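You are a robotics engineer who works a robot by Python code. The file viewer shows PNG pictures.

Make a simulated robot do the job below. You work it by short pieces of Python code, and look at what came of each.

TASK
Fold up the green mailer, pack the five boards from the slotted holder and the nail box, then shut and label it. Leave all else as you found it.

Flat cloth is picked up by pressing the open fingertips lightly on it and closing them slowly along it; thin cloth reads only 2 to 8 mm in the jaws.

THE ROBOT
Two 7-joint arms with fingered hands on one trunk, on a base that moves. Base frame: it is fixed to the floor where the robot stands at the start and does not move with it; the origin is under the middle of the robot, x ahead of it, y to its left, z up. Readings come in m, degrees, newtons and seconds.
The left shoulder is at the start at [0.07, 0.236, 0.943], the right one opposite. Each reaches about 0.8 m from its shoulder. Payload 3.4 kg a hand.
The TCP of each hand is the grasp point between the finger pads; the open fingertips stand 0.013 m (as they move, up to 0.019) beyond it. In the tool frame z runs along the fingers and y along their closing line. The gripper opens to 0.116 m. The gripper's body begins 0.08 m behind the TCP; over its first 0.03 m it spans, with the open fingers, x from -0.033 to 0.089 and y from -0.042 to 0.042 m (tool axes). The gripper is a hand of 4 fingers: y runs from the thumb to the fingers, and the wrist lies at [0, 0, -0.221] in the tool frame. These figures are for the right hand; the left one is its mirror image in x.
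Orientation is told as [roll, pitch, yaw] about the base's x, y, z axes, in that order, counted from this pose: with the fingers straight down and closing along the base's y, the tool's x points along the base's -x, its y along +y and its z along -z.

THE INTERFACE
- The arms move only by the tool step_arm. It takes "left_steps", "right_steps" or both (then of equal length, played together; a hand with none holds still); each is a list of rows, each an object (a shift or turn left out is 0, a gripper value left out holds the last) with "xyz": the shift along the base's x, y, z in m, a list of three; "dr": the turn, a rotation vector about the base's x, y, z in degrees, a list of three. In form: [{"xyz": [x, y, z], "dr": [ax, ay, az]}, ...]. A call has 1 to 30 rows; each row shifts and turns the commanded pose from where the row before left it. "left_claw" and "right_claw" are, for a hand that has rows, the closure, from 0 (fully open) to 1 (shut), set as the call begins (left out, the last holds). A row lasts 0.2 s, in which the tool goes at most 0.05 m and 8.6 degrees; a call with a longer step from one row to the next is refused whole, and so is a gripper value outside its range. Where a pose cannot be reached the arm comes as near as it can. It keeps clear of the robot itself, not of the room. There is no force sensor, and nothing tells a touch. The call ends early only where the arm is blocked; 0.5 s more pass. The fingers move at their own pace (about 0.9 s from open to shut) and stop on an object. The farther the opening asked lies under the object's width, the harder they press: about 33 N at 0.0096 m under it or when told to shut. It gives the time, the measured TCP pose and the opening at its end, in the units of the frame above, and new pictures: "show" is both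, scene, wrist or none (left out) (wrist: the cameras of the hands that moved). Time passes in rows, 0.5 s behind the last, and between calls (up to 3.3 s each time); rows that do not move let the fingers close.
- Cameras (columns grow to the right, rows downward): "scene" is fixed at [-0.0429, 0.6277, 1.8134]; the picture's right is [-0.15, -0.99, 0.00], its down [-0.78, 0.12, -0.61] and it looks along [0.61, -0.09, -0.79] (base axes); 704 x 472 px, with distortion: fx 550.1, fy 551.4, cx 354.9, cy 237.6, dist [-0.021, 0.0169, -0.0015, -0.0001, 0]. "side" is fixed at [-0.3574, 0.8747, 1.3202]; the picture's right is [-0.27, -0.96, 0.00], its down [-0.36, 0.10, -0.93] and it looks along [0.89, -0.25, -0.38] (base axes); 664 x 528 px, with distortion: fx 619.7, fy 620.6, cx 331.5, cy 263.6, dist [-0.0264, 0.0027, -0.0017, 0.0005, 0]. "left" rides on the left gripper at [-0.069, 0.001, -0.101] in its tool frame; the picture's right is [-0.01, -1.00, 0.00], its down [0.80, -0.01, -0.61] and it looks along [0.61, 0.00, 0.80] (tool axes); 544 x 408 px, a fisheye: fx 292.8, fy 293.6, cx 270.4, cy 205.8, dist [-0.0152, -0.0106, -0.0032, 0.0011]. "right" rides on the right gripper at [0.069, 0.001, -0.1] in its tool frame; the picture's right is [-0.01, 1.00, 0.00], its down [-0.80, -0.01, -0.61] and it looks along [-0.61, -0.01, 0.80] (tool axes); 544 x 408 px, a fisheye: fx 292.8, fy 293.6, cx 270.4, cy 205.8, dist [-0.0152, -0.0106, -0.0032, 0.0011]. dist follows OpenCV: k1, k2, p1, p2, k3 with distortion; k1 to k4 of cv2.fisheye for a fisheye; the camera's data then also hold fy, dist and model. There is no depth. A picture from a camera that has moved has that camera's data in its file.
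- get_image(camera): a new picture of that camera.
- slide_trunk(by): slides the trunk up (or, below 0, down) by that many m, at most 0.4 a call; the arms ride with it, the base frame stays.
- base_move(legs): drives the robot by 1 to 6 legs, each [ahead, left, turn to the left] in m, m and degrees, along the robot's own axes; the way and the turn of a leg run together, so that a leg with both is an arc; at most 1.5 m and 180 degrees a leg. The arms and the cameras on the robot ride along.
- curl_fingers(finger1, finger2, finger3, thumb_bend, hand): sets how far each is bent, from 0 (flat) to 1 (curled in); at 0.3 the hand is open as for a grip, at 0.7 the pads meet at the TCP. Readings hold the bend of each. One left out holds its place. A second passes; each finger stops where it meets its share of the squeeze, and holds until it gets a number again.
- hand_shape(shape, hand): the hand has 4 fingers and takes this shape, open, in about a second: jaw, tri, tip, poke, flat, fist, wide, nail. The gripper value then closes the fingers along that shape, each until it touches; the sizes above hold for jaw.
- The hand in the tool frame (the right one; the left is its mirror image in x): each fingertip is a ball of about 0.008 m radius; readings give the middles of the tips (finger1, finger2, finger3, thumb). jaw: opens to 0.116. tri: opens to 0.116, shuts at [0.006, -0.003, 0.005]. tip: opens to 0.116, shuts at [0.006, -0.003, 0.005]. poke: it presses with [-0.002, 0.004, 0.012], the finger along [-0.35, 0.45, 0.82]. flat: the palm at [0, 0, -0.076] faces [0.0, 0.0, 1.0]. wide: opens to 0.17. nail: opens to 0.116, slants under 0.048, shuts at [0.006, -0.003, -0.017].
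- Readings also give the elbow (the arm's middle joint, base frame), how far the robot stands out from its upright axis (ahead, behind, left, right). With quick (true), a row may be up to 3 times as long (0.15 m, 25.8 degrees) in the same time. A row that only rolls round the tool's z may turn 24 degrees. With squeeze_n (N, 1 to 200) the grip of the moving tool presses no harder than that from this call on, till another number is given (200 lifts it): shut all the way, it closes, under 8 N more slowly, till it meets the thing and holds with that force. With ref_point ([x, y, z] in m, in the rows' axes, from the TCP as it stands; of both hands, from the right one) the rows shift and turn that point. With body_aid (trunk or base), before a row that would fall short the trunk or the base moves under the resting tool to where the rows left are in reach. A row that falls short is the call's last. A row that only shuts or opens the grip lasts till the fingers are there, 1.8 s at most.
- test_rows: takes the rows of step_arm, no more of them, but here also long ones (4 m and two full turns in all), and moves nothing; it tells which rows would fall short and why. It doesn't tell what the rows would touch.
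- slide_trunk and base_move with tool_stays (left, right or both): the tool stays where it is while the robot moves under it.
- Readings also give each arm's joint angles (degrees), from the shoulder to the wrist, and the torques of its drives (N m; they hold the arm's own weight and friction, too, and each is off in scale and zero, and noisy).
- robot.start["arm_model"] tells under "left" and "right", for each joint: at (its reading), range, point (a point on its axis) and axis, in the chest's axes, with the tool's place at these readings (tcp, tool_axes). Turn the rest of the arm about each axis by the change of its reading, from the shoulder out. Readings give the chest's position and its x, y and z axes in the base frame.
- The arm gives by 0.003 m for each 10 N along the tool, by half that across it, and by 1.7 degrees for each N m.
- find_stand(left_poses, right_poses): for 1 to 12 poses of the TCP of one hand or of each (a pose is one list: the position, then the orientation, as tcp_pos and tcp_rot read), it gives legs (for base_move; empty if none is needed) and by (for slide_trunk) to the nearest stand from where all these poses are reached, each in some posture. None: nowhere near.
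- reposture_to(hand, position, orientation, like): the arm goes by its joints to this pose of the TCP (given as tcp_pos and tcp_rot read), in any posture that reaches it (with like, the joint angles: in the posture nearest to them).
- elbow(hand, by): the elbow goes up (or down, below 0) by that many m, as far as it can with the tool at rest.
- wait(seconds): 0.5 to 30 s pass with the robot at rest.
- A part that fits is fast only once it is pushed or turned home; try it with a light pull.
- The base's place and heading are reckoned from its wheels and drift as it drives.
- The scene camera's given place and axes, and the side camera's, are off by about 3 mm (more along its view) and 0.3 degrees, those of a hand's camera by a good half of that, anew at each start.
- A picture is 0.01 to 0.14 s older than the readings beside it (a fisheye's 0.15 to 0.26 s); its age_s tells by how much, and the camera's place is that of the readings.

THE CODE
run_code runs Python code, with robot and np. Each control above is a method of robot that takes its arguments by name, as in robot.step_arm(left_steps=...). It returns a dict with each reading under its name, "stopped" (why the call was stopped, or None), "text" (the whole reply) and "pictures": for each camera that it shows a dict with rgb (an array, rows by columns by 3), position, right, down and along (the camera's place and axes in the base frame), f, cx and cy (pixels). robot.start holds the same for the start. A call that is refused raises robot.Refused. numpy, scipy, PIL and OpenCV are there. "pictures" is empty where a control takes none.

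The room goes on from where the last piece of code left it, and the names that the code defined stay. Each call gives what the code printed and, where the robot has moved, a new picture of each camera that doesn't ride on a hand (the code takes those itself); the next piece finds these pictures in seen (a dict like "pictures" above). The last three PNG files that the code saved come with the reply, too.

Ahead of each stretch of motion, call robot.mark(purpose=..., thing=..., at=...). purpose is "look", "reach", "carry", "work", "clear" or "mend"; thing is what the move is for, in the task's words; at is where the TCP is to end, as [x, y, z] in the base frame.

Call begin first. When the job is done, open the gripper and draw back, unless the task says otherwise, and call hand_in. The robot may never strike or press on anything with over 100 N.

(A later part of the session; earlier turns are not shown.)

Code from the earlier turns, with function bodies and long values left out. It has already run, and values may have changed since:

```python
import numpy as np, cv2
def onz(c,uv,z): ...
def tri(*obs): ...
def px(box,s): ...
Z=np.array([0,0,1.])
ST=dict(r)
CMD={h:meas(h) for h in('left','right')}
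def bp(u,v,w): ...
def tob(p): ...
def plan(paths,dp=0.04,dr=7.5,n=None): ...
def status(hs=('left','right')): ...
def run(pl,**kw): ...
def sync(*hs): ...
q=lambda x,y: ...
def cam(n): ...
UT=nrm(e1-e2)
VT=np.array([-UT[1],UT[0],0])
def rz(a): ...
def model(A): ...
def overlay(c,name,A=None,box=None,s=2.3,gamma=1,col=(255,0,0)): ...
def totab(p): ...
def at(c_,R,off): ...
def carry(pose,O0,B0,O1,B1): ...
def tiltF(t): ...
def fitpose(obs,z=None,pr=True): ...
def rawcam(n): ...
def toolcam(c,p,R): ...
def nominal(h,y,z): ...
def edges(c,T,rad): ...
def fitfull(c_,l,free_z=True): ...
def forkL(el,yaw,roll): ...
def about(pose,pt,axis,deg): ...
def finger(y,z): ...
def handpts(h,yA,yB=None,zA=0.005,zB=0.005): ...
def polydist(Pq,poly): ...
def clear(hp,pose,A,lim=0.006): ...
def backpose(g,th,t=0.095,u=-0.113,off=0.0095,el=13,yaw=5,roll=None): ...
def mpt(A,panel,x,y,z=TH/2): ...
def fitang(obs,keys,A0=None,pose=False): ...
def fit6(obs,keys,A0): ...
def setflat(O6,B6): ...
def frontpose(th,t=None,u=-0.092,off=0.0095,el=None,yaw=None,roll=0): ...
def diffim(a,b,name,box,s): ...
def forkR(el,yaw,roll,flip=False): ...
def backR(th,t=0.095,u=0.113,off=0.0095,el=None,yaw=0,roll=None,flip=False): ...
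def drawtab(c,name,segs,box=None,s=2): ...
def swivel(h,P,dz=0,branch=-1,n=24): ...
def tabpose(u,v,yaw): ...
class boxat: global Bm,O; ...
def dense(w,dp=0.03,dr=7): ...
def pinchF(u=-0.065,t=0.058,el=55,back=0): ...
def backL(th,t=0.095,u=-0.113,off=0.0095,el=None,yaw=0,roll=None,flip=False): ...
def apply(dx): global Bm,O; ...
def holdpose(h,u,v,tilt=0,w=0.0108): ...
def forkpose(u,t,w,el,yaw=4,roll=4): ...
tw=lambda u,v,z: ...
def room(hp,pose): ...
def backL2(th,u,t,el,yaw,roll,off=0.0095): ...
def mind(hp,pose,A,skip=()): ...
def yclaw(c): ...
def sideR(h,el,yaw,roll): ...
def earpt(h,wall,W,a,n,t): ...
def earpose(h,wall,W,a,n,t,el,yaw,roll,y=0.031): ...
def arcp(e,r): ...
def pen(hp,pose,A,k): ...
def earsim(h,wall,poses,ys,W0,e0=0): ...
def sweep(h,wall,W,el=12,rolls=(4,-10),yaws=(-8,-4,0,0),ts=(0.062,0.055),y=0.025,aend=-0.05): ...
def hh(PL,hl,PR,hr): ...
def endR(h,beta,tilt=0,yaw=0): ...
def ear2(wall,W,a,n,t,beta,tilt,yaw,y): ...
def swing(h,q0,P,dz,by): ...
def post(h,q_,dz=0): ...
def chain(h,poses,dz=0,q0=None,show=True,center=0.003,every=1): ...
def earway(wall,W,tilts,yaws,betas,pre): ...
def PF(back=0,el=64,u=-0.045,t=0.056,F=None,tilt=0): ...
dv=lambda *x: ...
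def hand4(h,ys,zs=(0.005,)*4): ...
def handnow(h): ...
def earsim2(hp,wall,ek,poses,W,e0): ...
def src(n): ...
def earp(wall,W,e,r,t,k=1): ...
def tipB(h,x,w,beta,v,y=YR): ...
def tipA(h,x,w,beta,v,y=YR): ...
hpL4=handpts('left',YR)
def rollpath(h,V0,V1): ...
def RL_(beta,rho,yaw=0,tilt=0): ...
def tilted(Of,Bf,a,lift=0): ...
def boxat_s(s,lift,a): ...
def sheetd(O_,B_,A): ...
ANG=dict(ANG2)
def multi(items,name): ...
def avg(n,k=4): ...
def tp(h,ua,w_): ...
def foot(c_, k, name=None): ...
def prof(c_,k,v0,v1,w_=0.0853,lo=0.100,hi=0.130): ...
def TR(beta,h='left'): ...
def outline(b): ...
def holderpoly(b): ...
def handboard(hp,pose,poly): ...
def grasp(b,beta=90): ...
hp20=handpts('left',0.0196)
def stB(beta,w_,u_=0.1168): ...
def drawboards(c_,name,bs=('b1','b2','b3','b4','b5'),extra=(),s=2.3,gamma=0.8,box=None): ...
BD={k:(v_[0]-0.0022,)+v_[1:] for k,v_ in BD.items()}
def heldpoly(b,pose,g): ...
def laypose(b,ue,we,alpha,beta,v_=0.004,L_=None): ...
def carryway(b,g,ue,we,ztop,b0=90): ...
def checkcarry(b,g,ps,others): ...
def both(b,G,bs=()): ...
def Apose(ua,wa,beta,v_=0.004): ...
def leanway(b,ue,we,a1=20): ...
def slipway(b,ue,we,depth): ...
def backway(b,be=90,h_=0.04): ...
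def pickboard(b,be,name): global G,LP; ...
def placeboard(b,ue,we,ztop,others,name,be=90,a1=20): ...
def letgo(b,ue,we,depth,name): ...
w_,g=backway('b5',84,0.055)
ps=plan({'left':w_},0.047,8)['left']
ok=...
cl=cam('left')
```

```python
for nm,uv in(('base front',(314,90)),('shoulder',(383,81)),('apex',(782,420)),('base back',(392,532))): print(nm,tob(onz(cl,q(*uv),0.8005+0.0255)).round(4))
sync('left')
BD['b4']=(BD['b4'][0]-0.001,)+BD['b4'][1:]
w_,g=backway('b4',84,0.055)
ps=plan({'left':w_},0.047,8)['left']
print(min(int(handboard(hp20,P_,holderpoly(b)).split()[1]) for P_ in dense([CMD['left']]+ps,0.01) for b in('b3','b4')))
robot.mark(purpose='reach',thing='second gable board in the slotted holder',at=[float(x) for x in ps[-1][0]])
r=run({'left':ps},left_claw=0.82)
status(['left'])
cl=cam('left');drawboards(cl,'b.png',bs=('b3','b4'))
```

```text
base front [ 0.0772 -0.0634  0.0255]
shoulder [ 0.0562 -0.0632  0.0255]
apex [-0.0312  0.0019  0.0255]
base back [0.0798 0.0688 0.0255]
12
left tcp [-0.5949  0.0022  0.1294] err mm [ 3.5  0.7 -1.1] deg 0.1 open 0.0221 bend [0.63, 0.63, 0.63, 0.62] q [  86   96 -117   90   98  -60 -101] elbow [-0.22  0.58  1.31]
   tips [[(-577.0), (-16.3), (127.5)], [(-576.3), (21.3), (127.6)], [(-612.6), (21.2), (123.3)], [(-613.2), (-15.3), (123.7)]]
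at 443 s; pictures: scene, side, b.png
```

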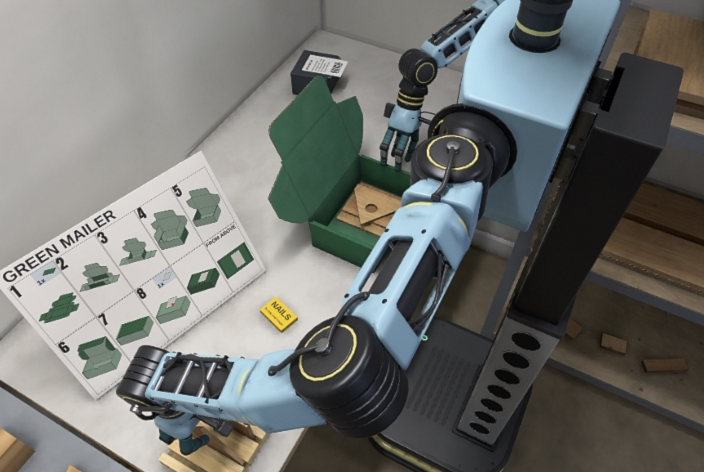

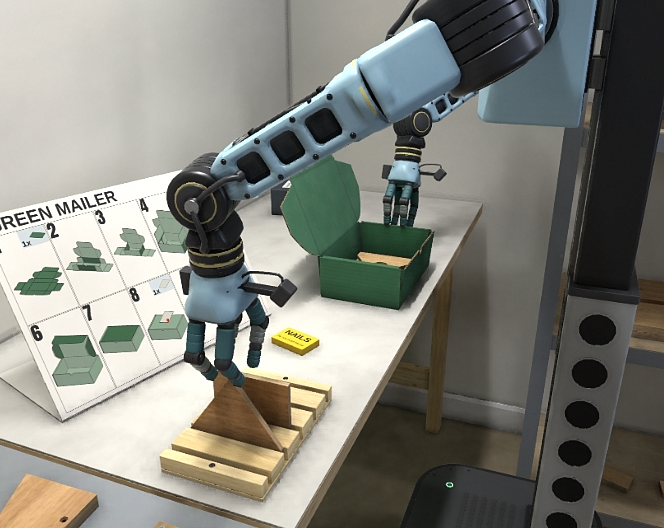

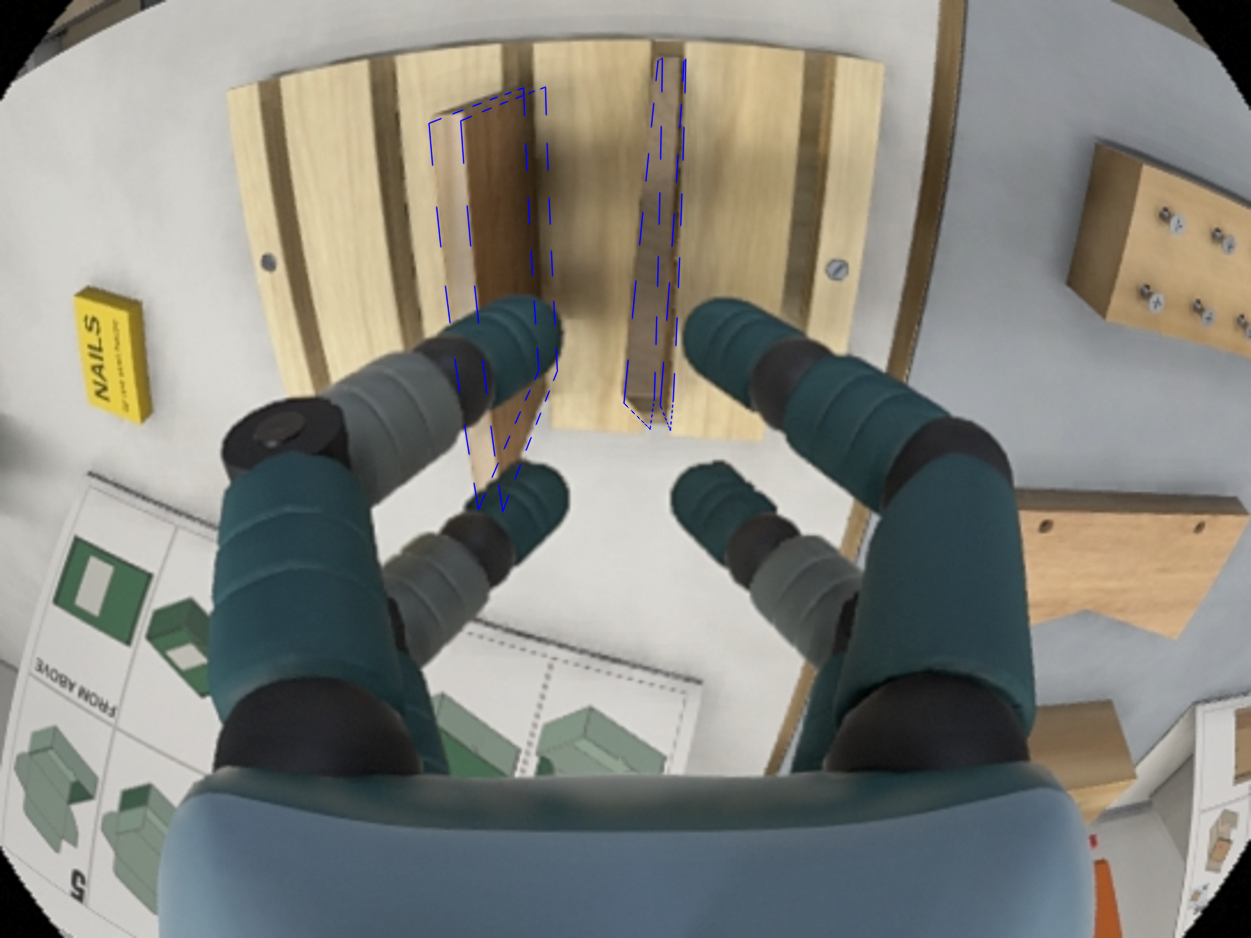

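```python
ok=pickboard('b4',84,'second gable board')
if ok: ok=placeboard('b4',0.075,0.0255,0.89,['b3'],'second gable board',be=84,a1=20)
if ok: letgo('b4',0.076,0.0255+0.003,0.028,'second gable board')
cl=cam('left');overlay(cam('right'),'c.png',False,gamma=0.7);overlay(cl,'b.png',False,gamma=0.6)
```

```text
gaps [0.0196 0.0182] LP 0.0674 err [-2.8 -0.6  0. ]
{'b3': 9, 'base': 34, 'F': 16, 'B': 6, 'lid': 8, 'dL': 14, 'sL': 11, 'iR': 35, 'rhand': 42}
left tcp [0.0117 0.0027 0.0598] err mm [ 1.  -1.3  4.5] deg 1.0 open 0.0083 bend [0.71, 0.71, 0.68, 0.67] q [  61   27 -113  102   55  -28   -2] elbow [-0.05  0.81  1.19]
   tips [[(18.9), (-16.8), (61.9)], [(19.0), (22.2), (63.0)], [(5.0), (21.5), (49.6)], [(6.1), (-15.2), (49.3)]]
0.0178 0.019200000000000002
left tcp [-0.0129  0.0045  0.0521] err mm [-1.4  0.5 -3. ] deg 1.1 open 0.0348 bend [0.58, 0.58, 0.58, 0.58] q [  66   22 -115  102   56  -45    4] elbow [-0.02  0.83  1.21]
   tips [[(11.9), (-15.0), (55.4)], [(12.7), (23.3), (56.1)], [(-34.9), (23.3), (39.6)], [(-35.3), (-12.9), (39.6)]]
at 454 s; pictures: scene, side, c.png, b.png
```

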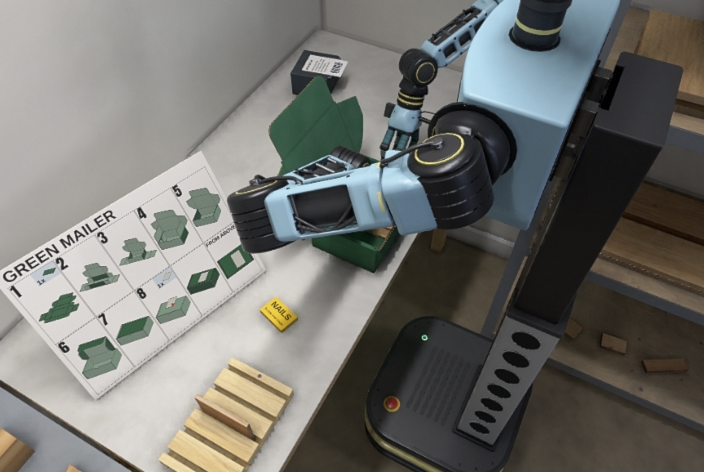

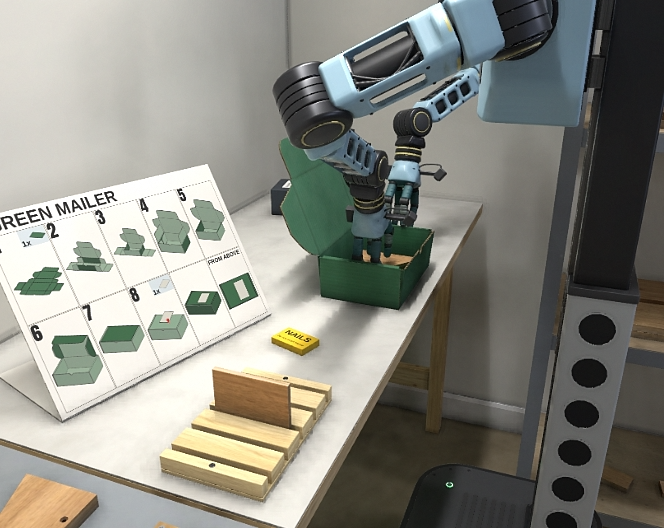

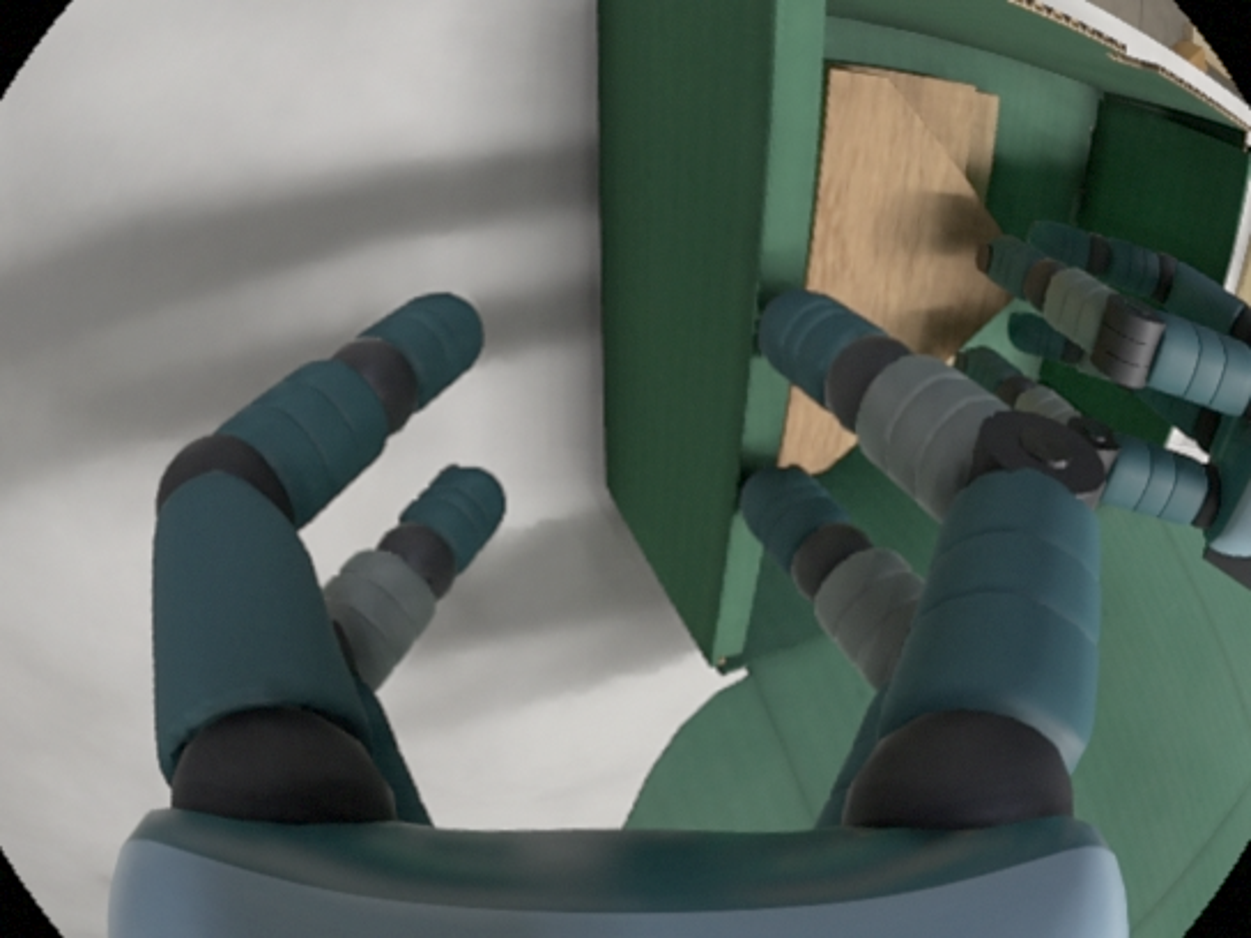

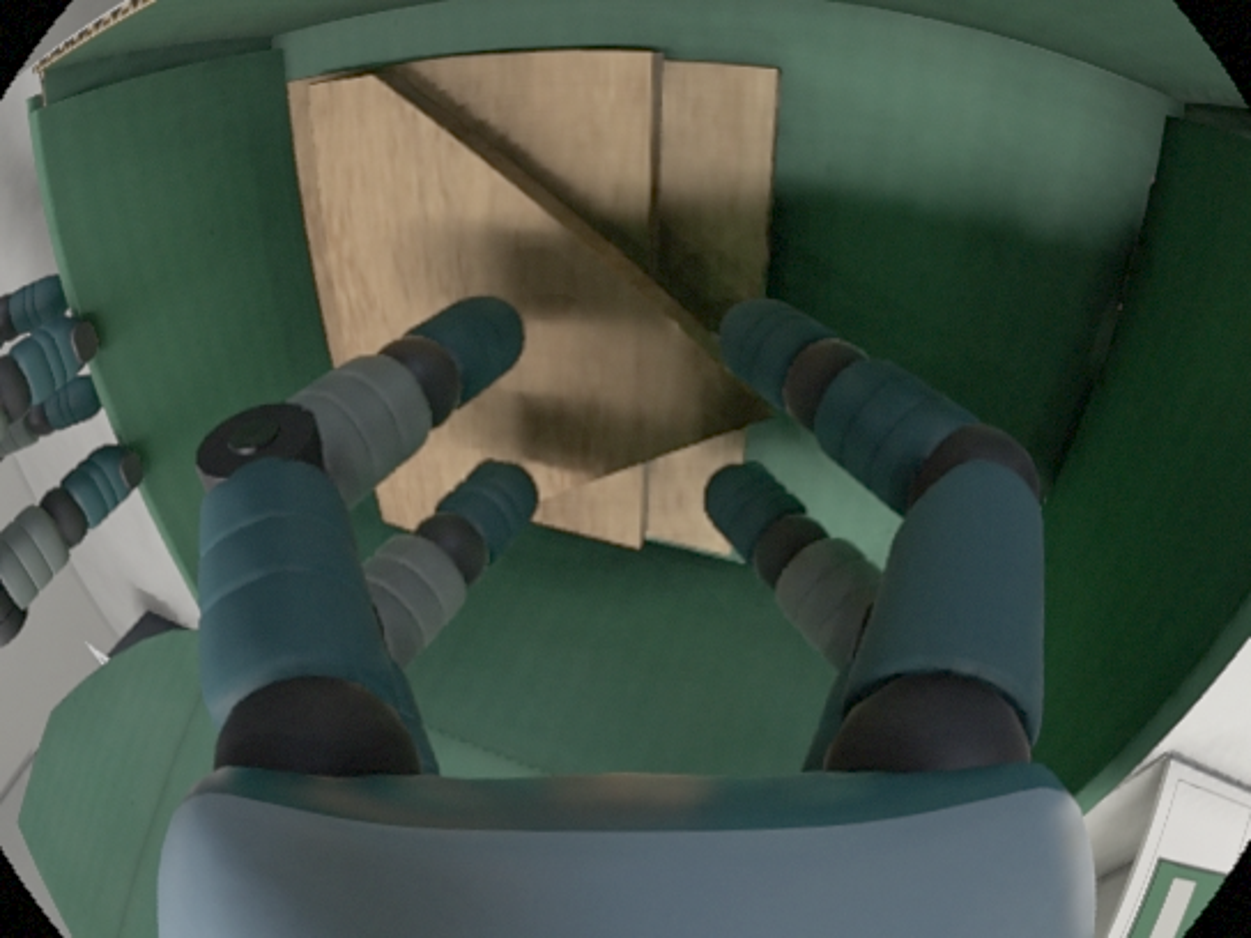

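```python
for nm,uv in(('base front',(309,85)),('apex',(776,415)),('base back',(384,520))): print(nm,tob(onz(cl,q(*uv),0.8005+0.033)).round(4))
sync('left')
BD['b3']=(BD['b3'][0]-0.0005,0.085,0.055,0.021)
w_,g=backway('b3',90,0.04)
ps=plan({'left':w_},0.047,8)['left']
robot.mark(purpose='reach',thing='last board in the slotted holder',at=[float(x) for x in ps[-1][0]])
r=run({'left':ps},left_claw=0.8)
status(['left'])
cl=cam('left');drawboards(cl,'b.png',bs=('b3',))
```

```text
base front [ 0.0687 -0.0632  0.033 ]
apex [-0.0399  0.0036  0.033 ]
base back [0.0729 0.0673 0.033 ]
left tcp [-0.5507  0.0045  0.1075] err mm [ 2.   3.  -2.5] deg 0.3 open 0.0222 bend [0.62, 0.62, 0.62, 0.62] q [  84   94 -120  100   83  -55  -82] elbow [-0.22  0.59  1.31]
   tips [[(-532.3), (-14.1), (103.4)], [(-530.8), (23.9), (102.3)], [(-571.5), (24.3), (102.5)], [(-569.5), (-13.5), (102.3)]]
at 458 s; pictures: scene, side, b.png
```

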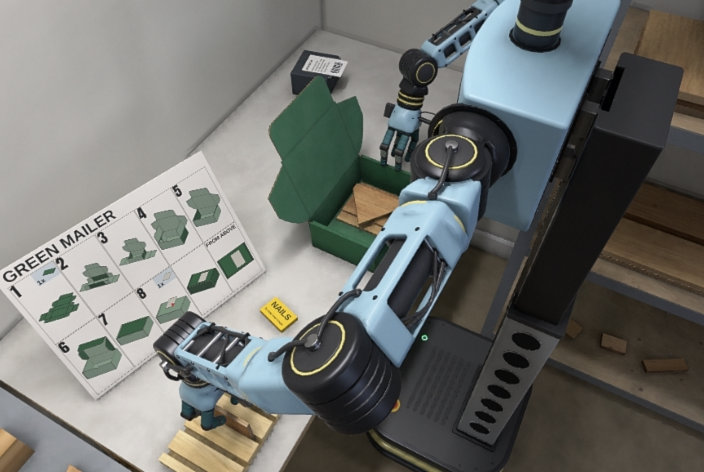

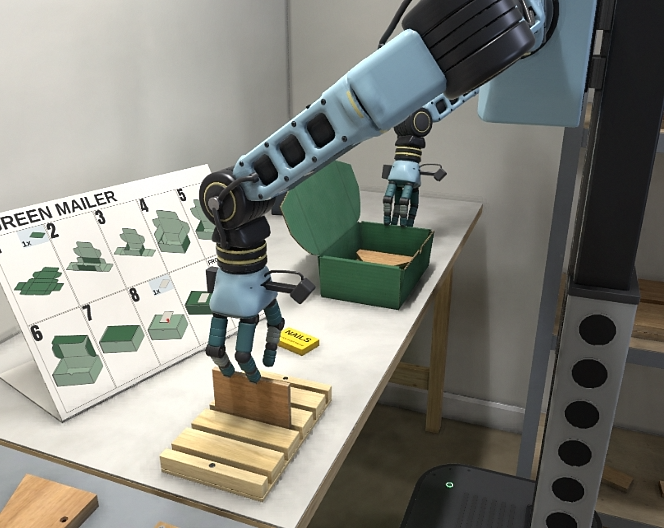

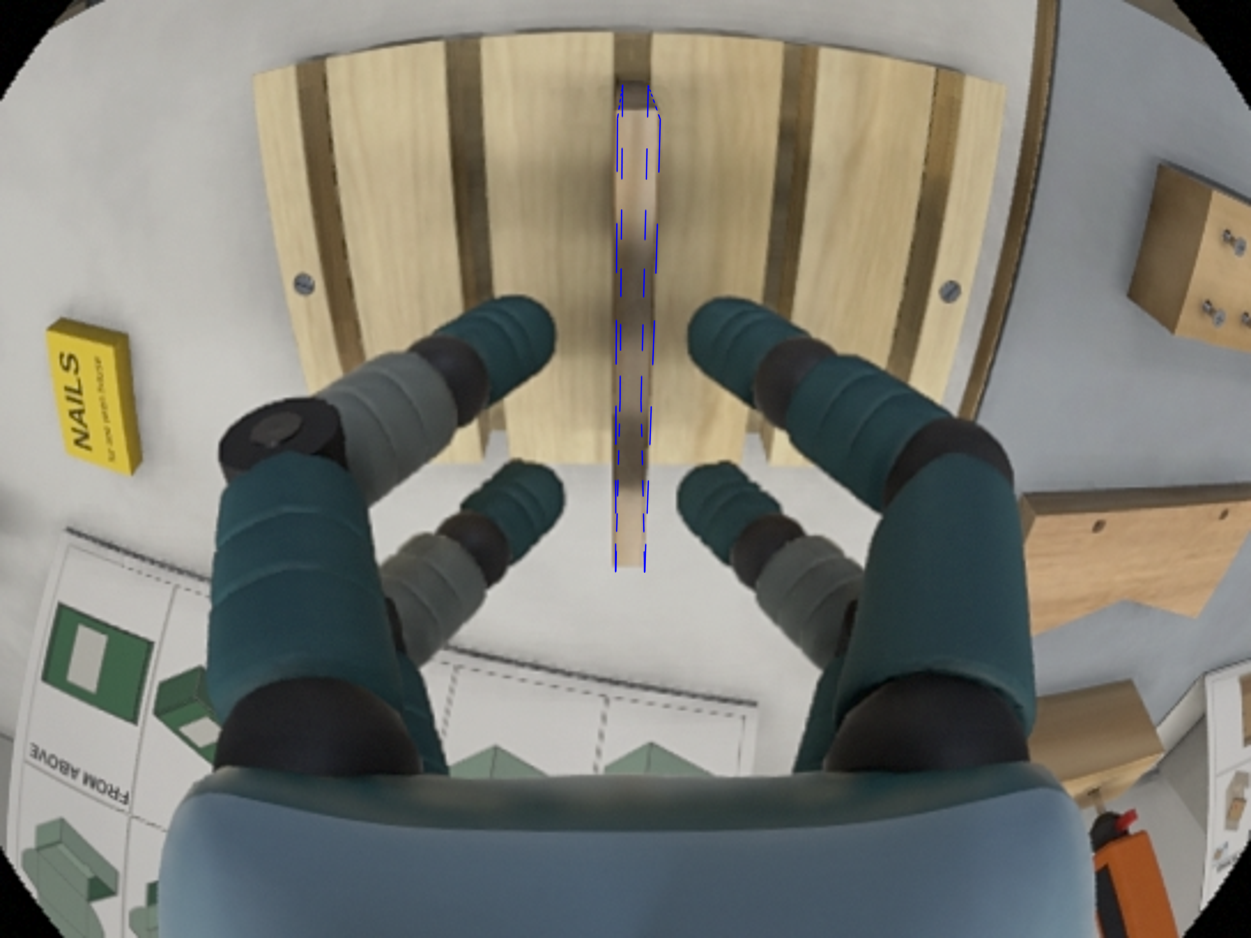

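```python
ok=pickboard('b3',90,'last board')
if ok: ok=placeboard('b3',0.062,0.033,0.83,[],'last board',be=90,a1=20)
if ok: letgo('b3',0.064,0.033+0.003,0.024,'last board')
cl=cam('left');overlay(cam('right'),'c.png',False,gamma=0.7);overlay(cl,'b.png',False,gamma=0.6)
```

```text
gaps [0.0177 0.0177] LP 0.0631 err [-1.7 -1.9  1.5]
{'base': 45, 'F': 27, 'B': 16, 'lid': 18, 'dL': 23, 'sL': 15, 'iR': 43, 'rhand': 48}
left tcp [0.0042 0.0022 0.068 ] err mm [ 2.5 -1.8  6.6] deg 1.3 open 0.0038 bend [0.7, 0.71, 0.68, 0.69] q [  63   29 -114  104   55  -27   -2] elbow [-0.06  0.81  1.19]
   tips [[(12.2), (-16.8), (70.0)], [(11.6), (21.0), (69.4)], [(-1.7), (21.3), (57.1)], [(-1.4), (-15.6), (56.8)]]
0.0188 0.0179
left tcp [-0.0182  0.0044  0.056 ] err mm [-2.9  0.4 -6.6] deg 1.0 open 0.0348 bend [0.58, 0.58, 0.58, 0.58] q [  68   22 -116  103   58  -44    4] elbow [-0.03  0.83  1.21]
   tips [[(7.0), (-14.3), (60.1)], [(6.9), (23.3), (59.4)], [(-40.0), (23.3), (42.8)], [(-39.8), (-13.2), (44.4)]]
at 467 s; pictures: scene, side, c.png, b.png
```

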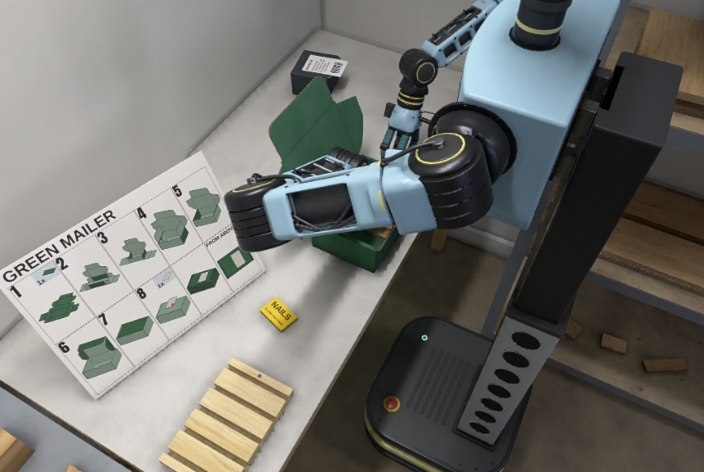

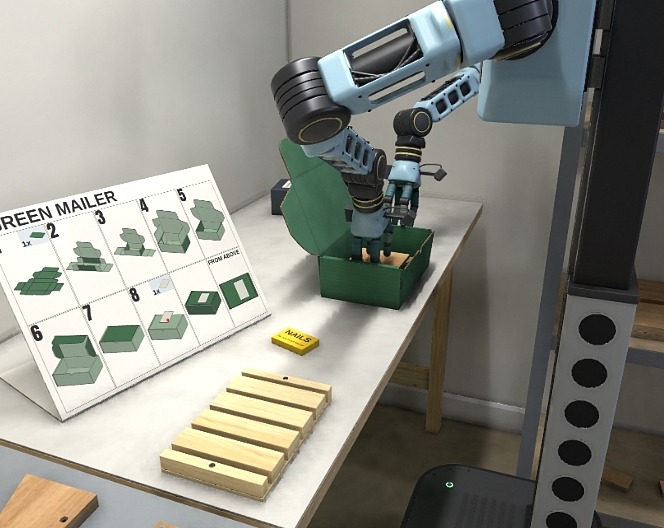

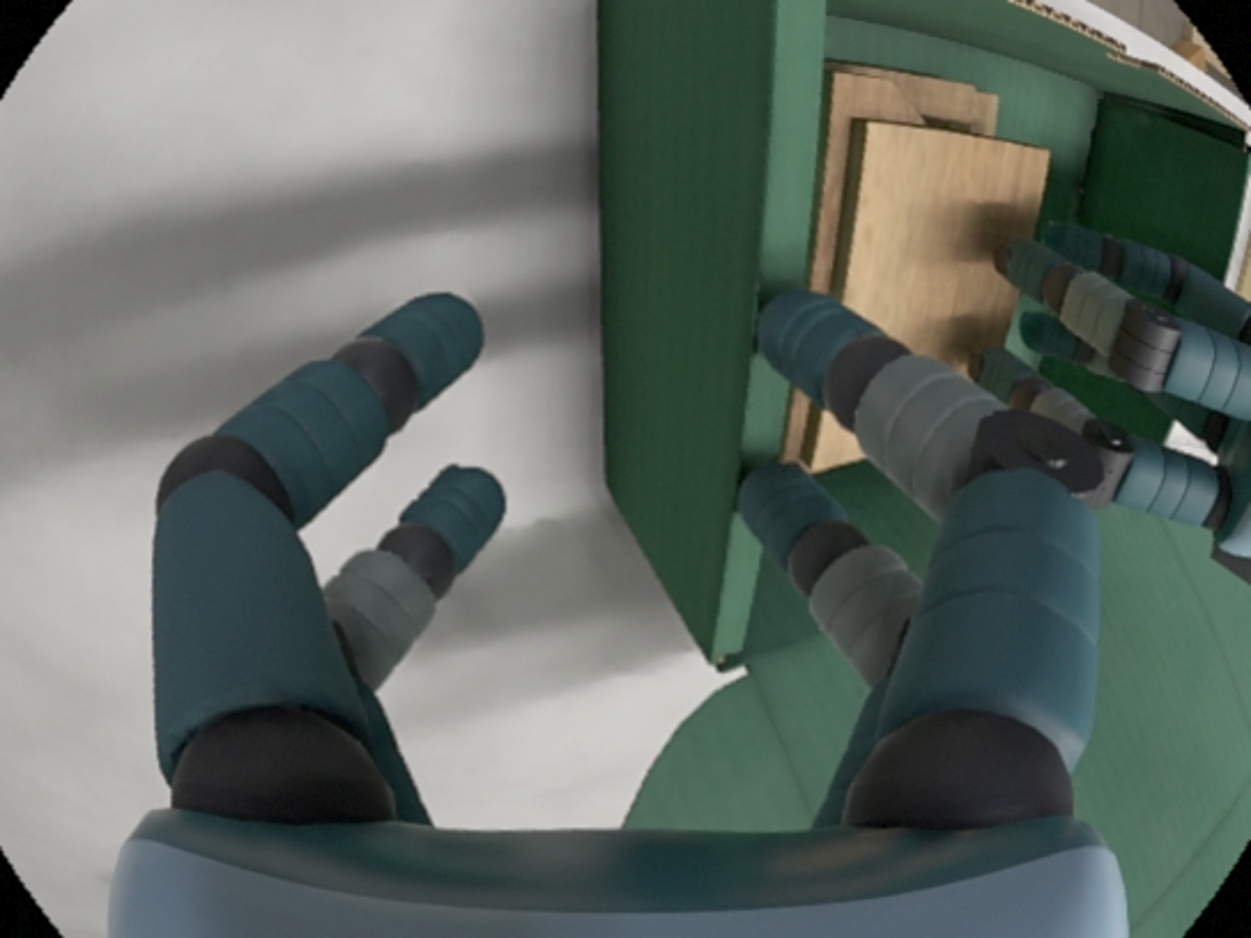

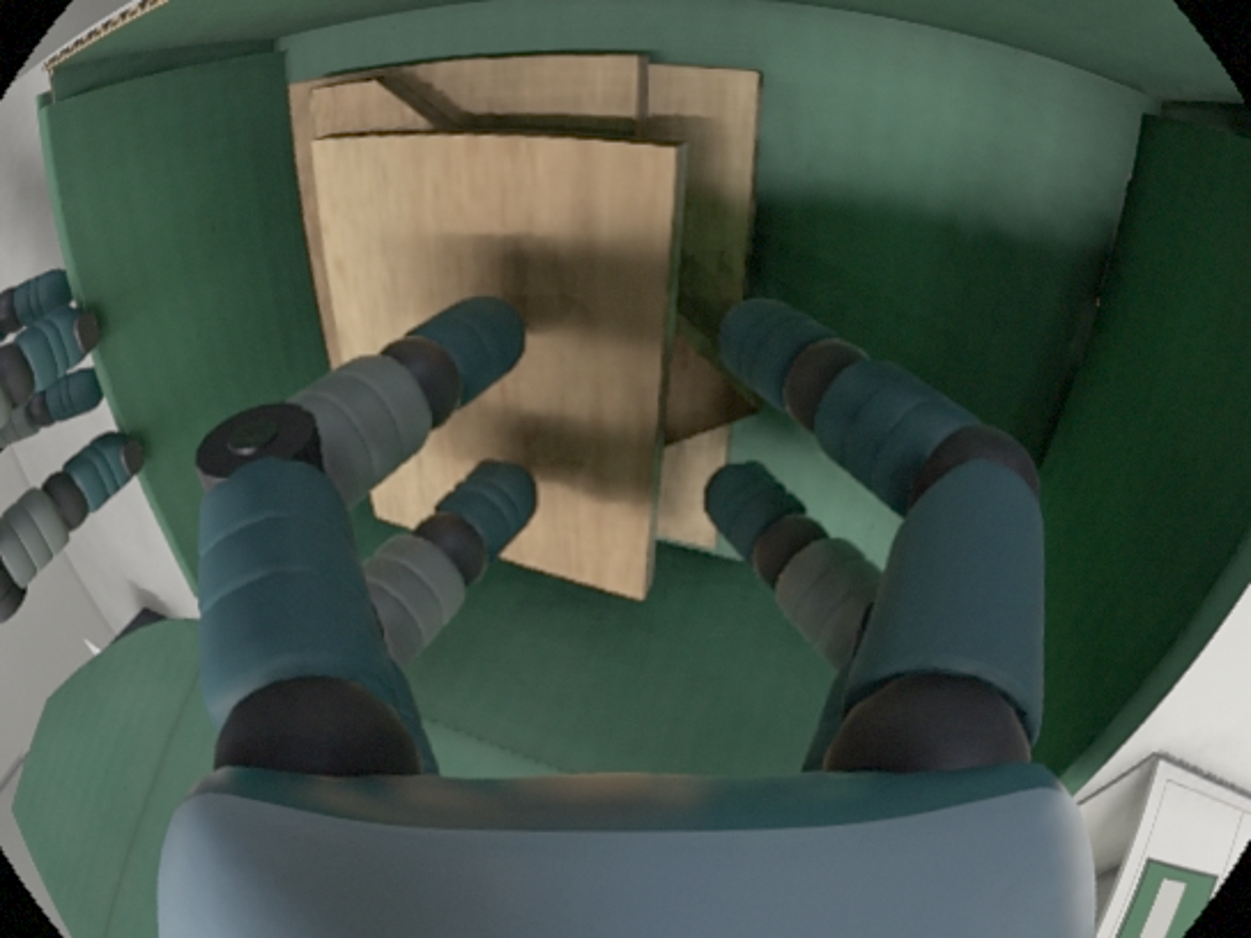

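```python
cd=avg('side',5);cs=avg('scene',5)
multi([(cd,(262,320,328,364),10,1),(cs,(250,288,310,340),10,1)],'a.png')
```

```text
at 467 s; pictures: a.png
```

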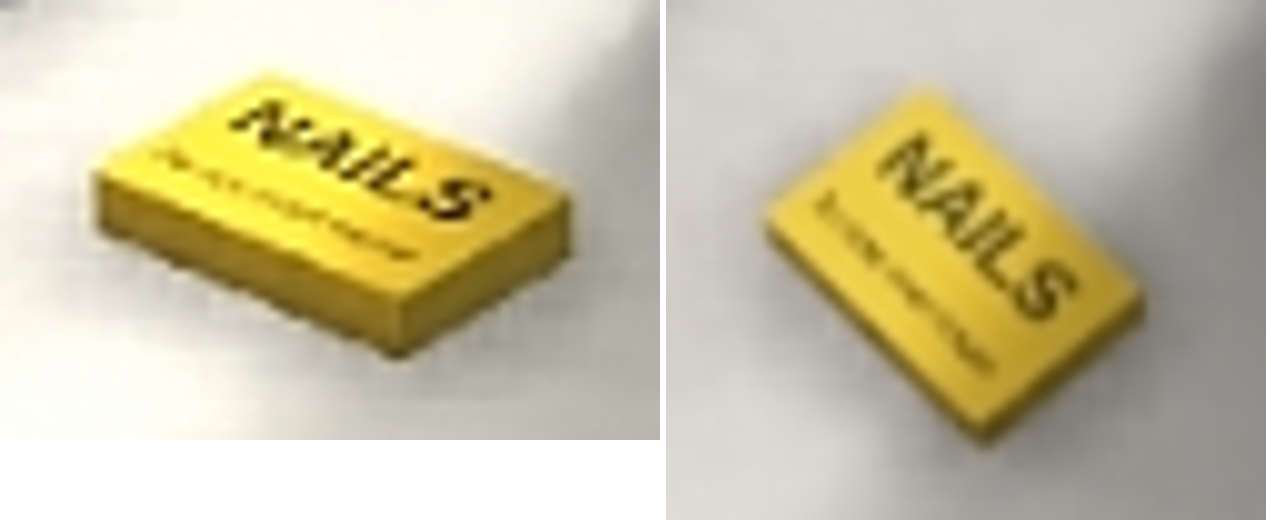

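```python
dpx=px((262,320,328,364),10);spx=px((250,288,310,340),10)
NB=[]
for a,b in(((272,68),(928,82)),((573,190),(1146,290)),((398,300),(985,432)),((90,175),(758,212))):
    o=tri((cd,dpx(*a)),(cs,spx(b[0]-666,b[1])));NB.append(o[0]);print(totab(o[0]).round(4),o[1])
NB=np.array(NB);nc=NB.mean(0);el=(NB[0]-NB[1]+NB[3]-NB[2])/2;es=(NB[0]-NB[3]+NB[1]-NB[2])/2
print(totab(nc),np.linalg.norm(el),np.linalg.norm(es),np.degrees(np.arctan2(es@VT,es@UT)),np.degrees(np.arctan2(el@VT,el@UT)))
```

```text
[0.0576 0.9105 0.8124] [array([-0.1, -0. ]), array([0.1, 0. ])]
[0.0363 0.8441 0.8123] [array([0.3, 0.1]), array([-0.2, -0.1])]
[-0.0069  0.8567  0.8114] [array([0.6, 0.2]), array([-0.5, -0.1])]
[0.0153 0.9254 0.8099] [array([-0.3, -0.1]), array([0.2, 0.1])]
[0.0256 0.8842 0.8115] 0.07096339359578152 0.04493918427897356 -17.84343467440008 72.1761753178498
at 467 s; pictures: none, as the robot has not moved
```

```python
sync('left')
RN=rz(-17.8)@TR(90)
gN=(np.array([nc[0],nc[1],0.8005+0.0138])-0.001*UT,RN)
p0=tob(CMD['left'][0])
w_=[(bp(p0[0]+0.002,0.003,0.09),endR('left',75)),(bp(p0[0]-0.025,0.004,0.125),rz(-4)@endR('left',81)),(bp(-0.15,0.015,0.125),rz(-10)@endR('left',86)),(bp(-0.26,0.04,0.10),RN),(gN[0]+Z*0.055,RN)]
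ps=plan({'left':w_},0.042,8)['left']
print(set(clear(hpL4,P_,ANG,0.012) for P_ in dense([CMD['left']]+ps,0.01)),room(hpL4,gN))
chain('left',ps+[gN],every=20)
robot.mark(purpose='reach',thing='nail box',at=[float(x) for x in ps[-1][0]])
r=run({'left':ps},left_claw=0.45)
status(['left'])
cl=cam('left');drawboards(cl,'b.png',bs=(),extra=[NB])
```

```text
{''} sheet/f3tip 77
   [-0.31   0.049  0.014] [  75   52 -128  101   66  -45  -46] 0.0 elbow [-0.15  0.76  1.26] wrist [0.02 0.88 1.04] 
left tcp [-0.3126  0.0469  0.0687] err mm [-2.1 -2.3 -0.1] deg 0.5 open 0.0638 bend [0.48, 0.48, 0.48, 0.48] q [  79   60 -122  112   66  -55  -47] elbow [-0.17  0.74  1.28]
   tips [[(-280.4), (16.4), (64.0)], [(-268.7), (52.5), (62.9)], [(-345.0), (77.7), (63.7)], [(-357.3), (42.7), (65.4)]]
at 469 s; pictures: scene, side, b.png
```

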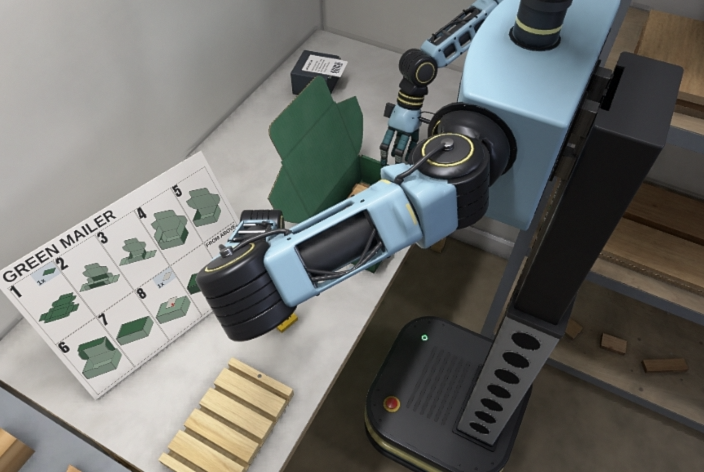

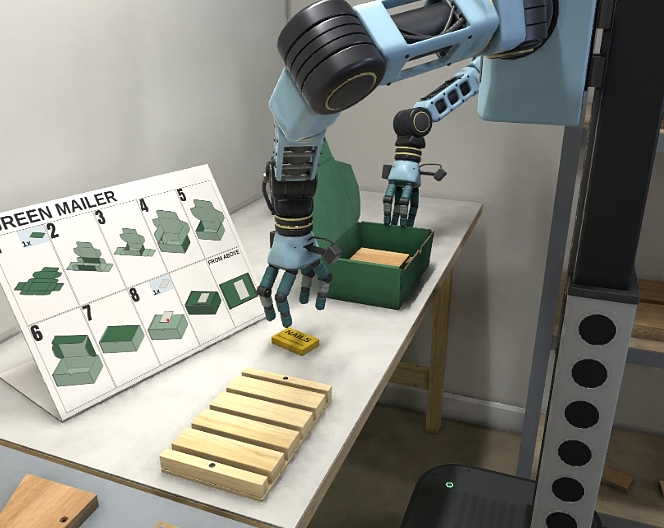

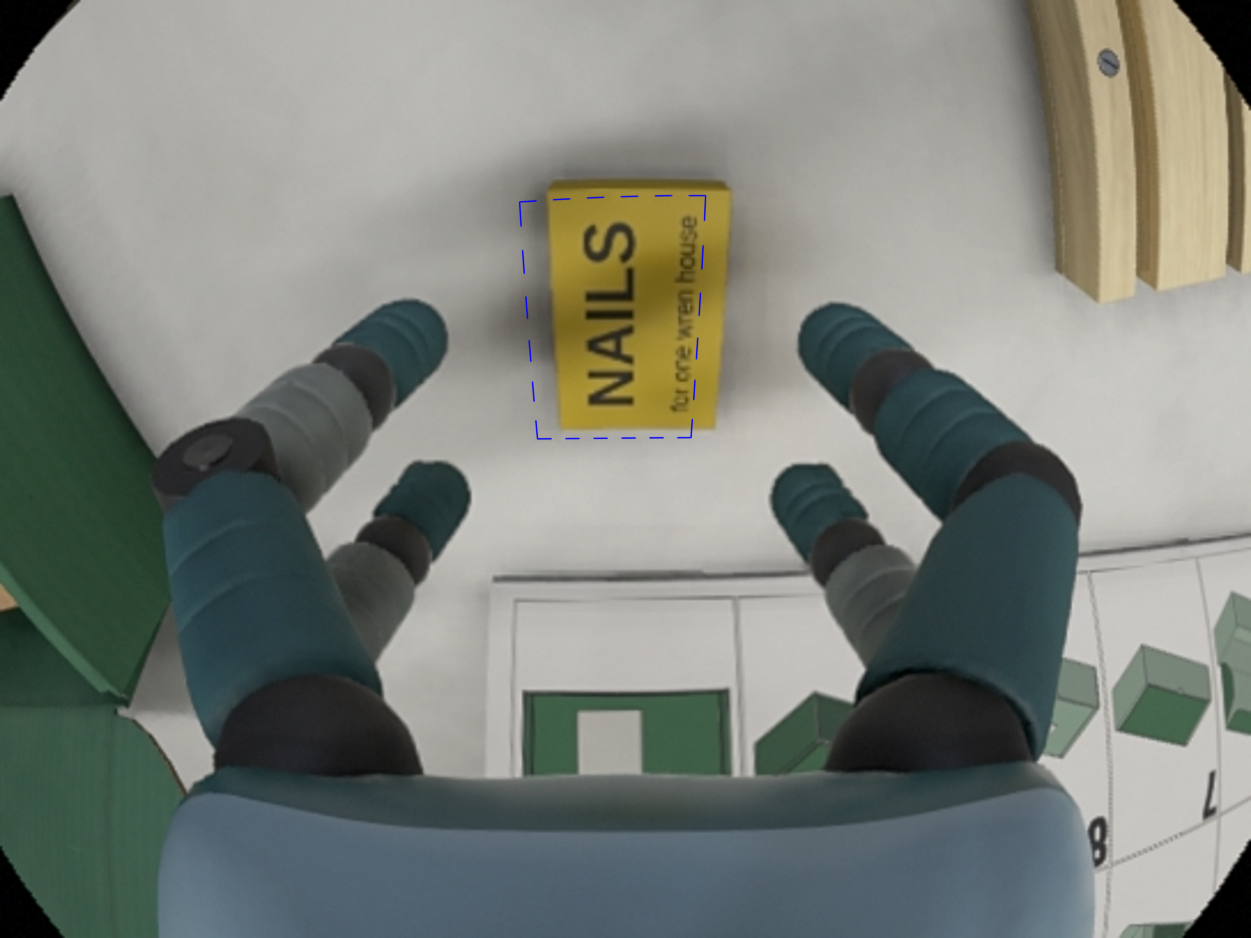

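```python
NBw=np.array([onz(cl,q(*uv),0.8125) for uv in((549,191),(732,190),(715,428),(561,429))]);nc=NBw.mean(0);print(totab(nc),[round(np.linalg.norm(NBw[i]-NBw[i-1]),4) for i in range(4)])
clN0=avg('left',4)
sync('left')
gN=(np.array([nc[0],nc[1],0.8005+0.0135])+0.0008*RN[:,1],RN)
robot.mark(purpose='reach',thing='nail box',at=[float(x) for x in gN[0]])
r=run(plan({'left':[gN]},0.02))
status(['left'])
r=run({'left':[gN]},left_claw=1.0,squeeze_n=16)
status(['left']);t_=np.array(ST['left_fingertips']);print(t_)
clN=avg('left',4);overlay(clN,'b.png',False,gamma=0.8)
```

```text
[0.018  0.8833 0.8125] [np.float64(0.0689), np.float64(0.0439), np.float64(0.069), np.float64(0.0442)]
left tcp [-0.3149  0.0501  0.0129] err mm [ 1.3  2.1 -0.6] deg 0.3 open 0.0638 bend [0.48, 0.48, 0.48, 0.48] q [  71   54 -122  101   64  -47  -47] elbow [-0.15  0.76  1.25]
   tips [[(-282.4), (20.0), (8.3)], [(-271.0), (56.1), (7.5)], [(-347.5), (80.7), (7.8)], [(-359.5), (45.6), (9.2)]]
left tcp [-0.3146  0.0501  0.0132] err mm [ 1.6  2.1 -0.3] deg 0.3 open 0.0484 bend [0.53, 0.53, 0.52, 0.54] q [  71   54 -122  101   64  -47  -47] elbow [-0.15  0.76  1.25]
   tips [[(-289.0), (22.0), (7.9)], [(-277.4), (59.0), (8.0)], [(-341.4), (78.6), (8.6)], [(-349.1), (41.8), (7.4)]]
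[[-0.019   0.0329  0.0052]
 [ 0.0197  0.0327  0.0053]
 [ 0.019  -0.0342  0.0047]
 [-0.0184 -0.0304  0.0057]]
at 471 s; pictures: scene, side, b.png
```

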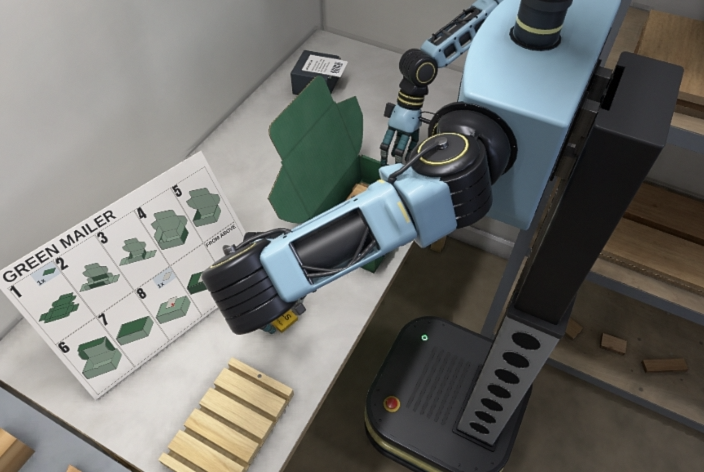

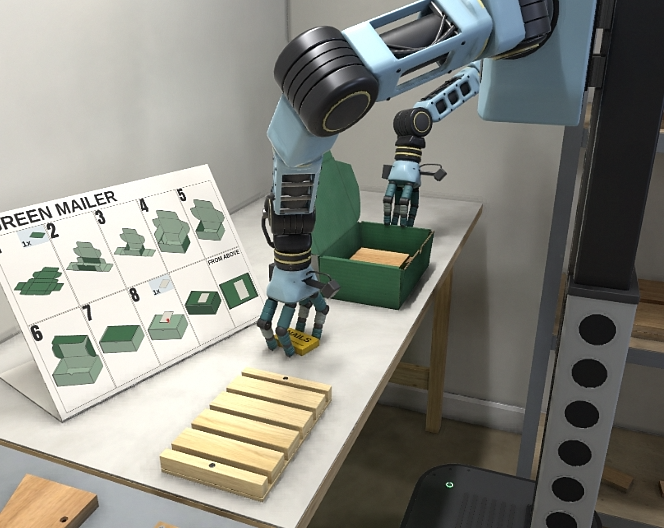

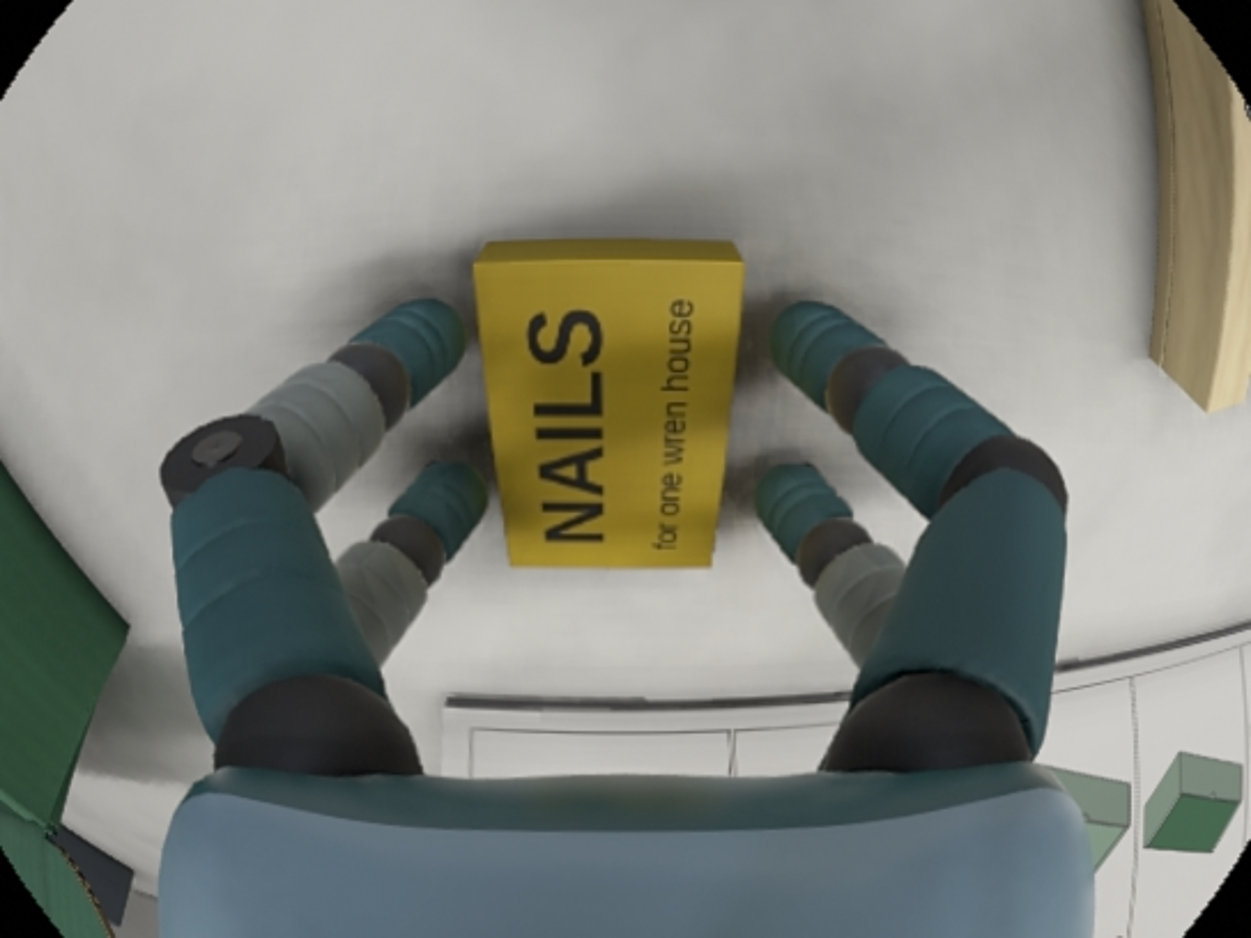

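```python
t2=(CMD['left'][0]+Z*0.002+0.001*RN[:,1],RN)
robot.mark(purpose='mend',thing='nail box',at=[float(x) for x in t2[0]])
r=run({'left':[t2,t2]},left_claw=1.0,squeeze_n=25)
status(['left']);t_=np.array(ST['left_fingertips']);print(t_)
overlay(cam('left'),'b.png',False,gamma=0.8)
```

```text
left tcp [-0.313   0.0508  0.013 ] err mm [ 2.3  3.1 -2.5] deg 0.3 open 0.0396 bend [0.56, 0.56, 0.58, 0.57] q [  71   54 -122  101   64  -47  -47] elbow [-0.15  0.75  1.25]
   tips [[(-290.7), (23.6), (8.7)], [(-280.7), (60.5), (9.9)], [(-332.7), (76.9), (8.8)], [(-343.0), (41.5), (9.3)]]
[[-0.0192  0.0295  0.0042]
 [ 0.019   0.0278  0.0032]
 [ 0.0188 -0.0267  0.0043]
 [-0.018  -0.0258  0.0036]]
at 472 s; pictures: scene, side, b.png
```

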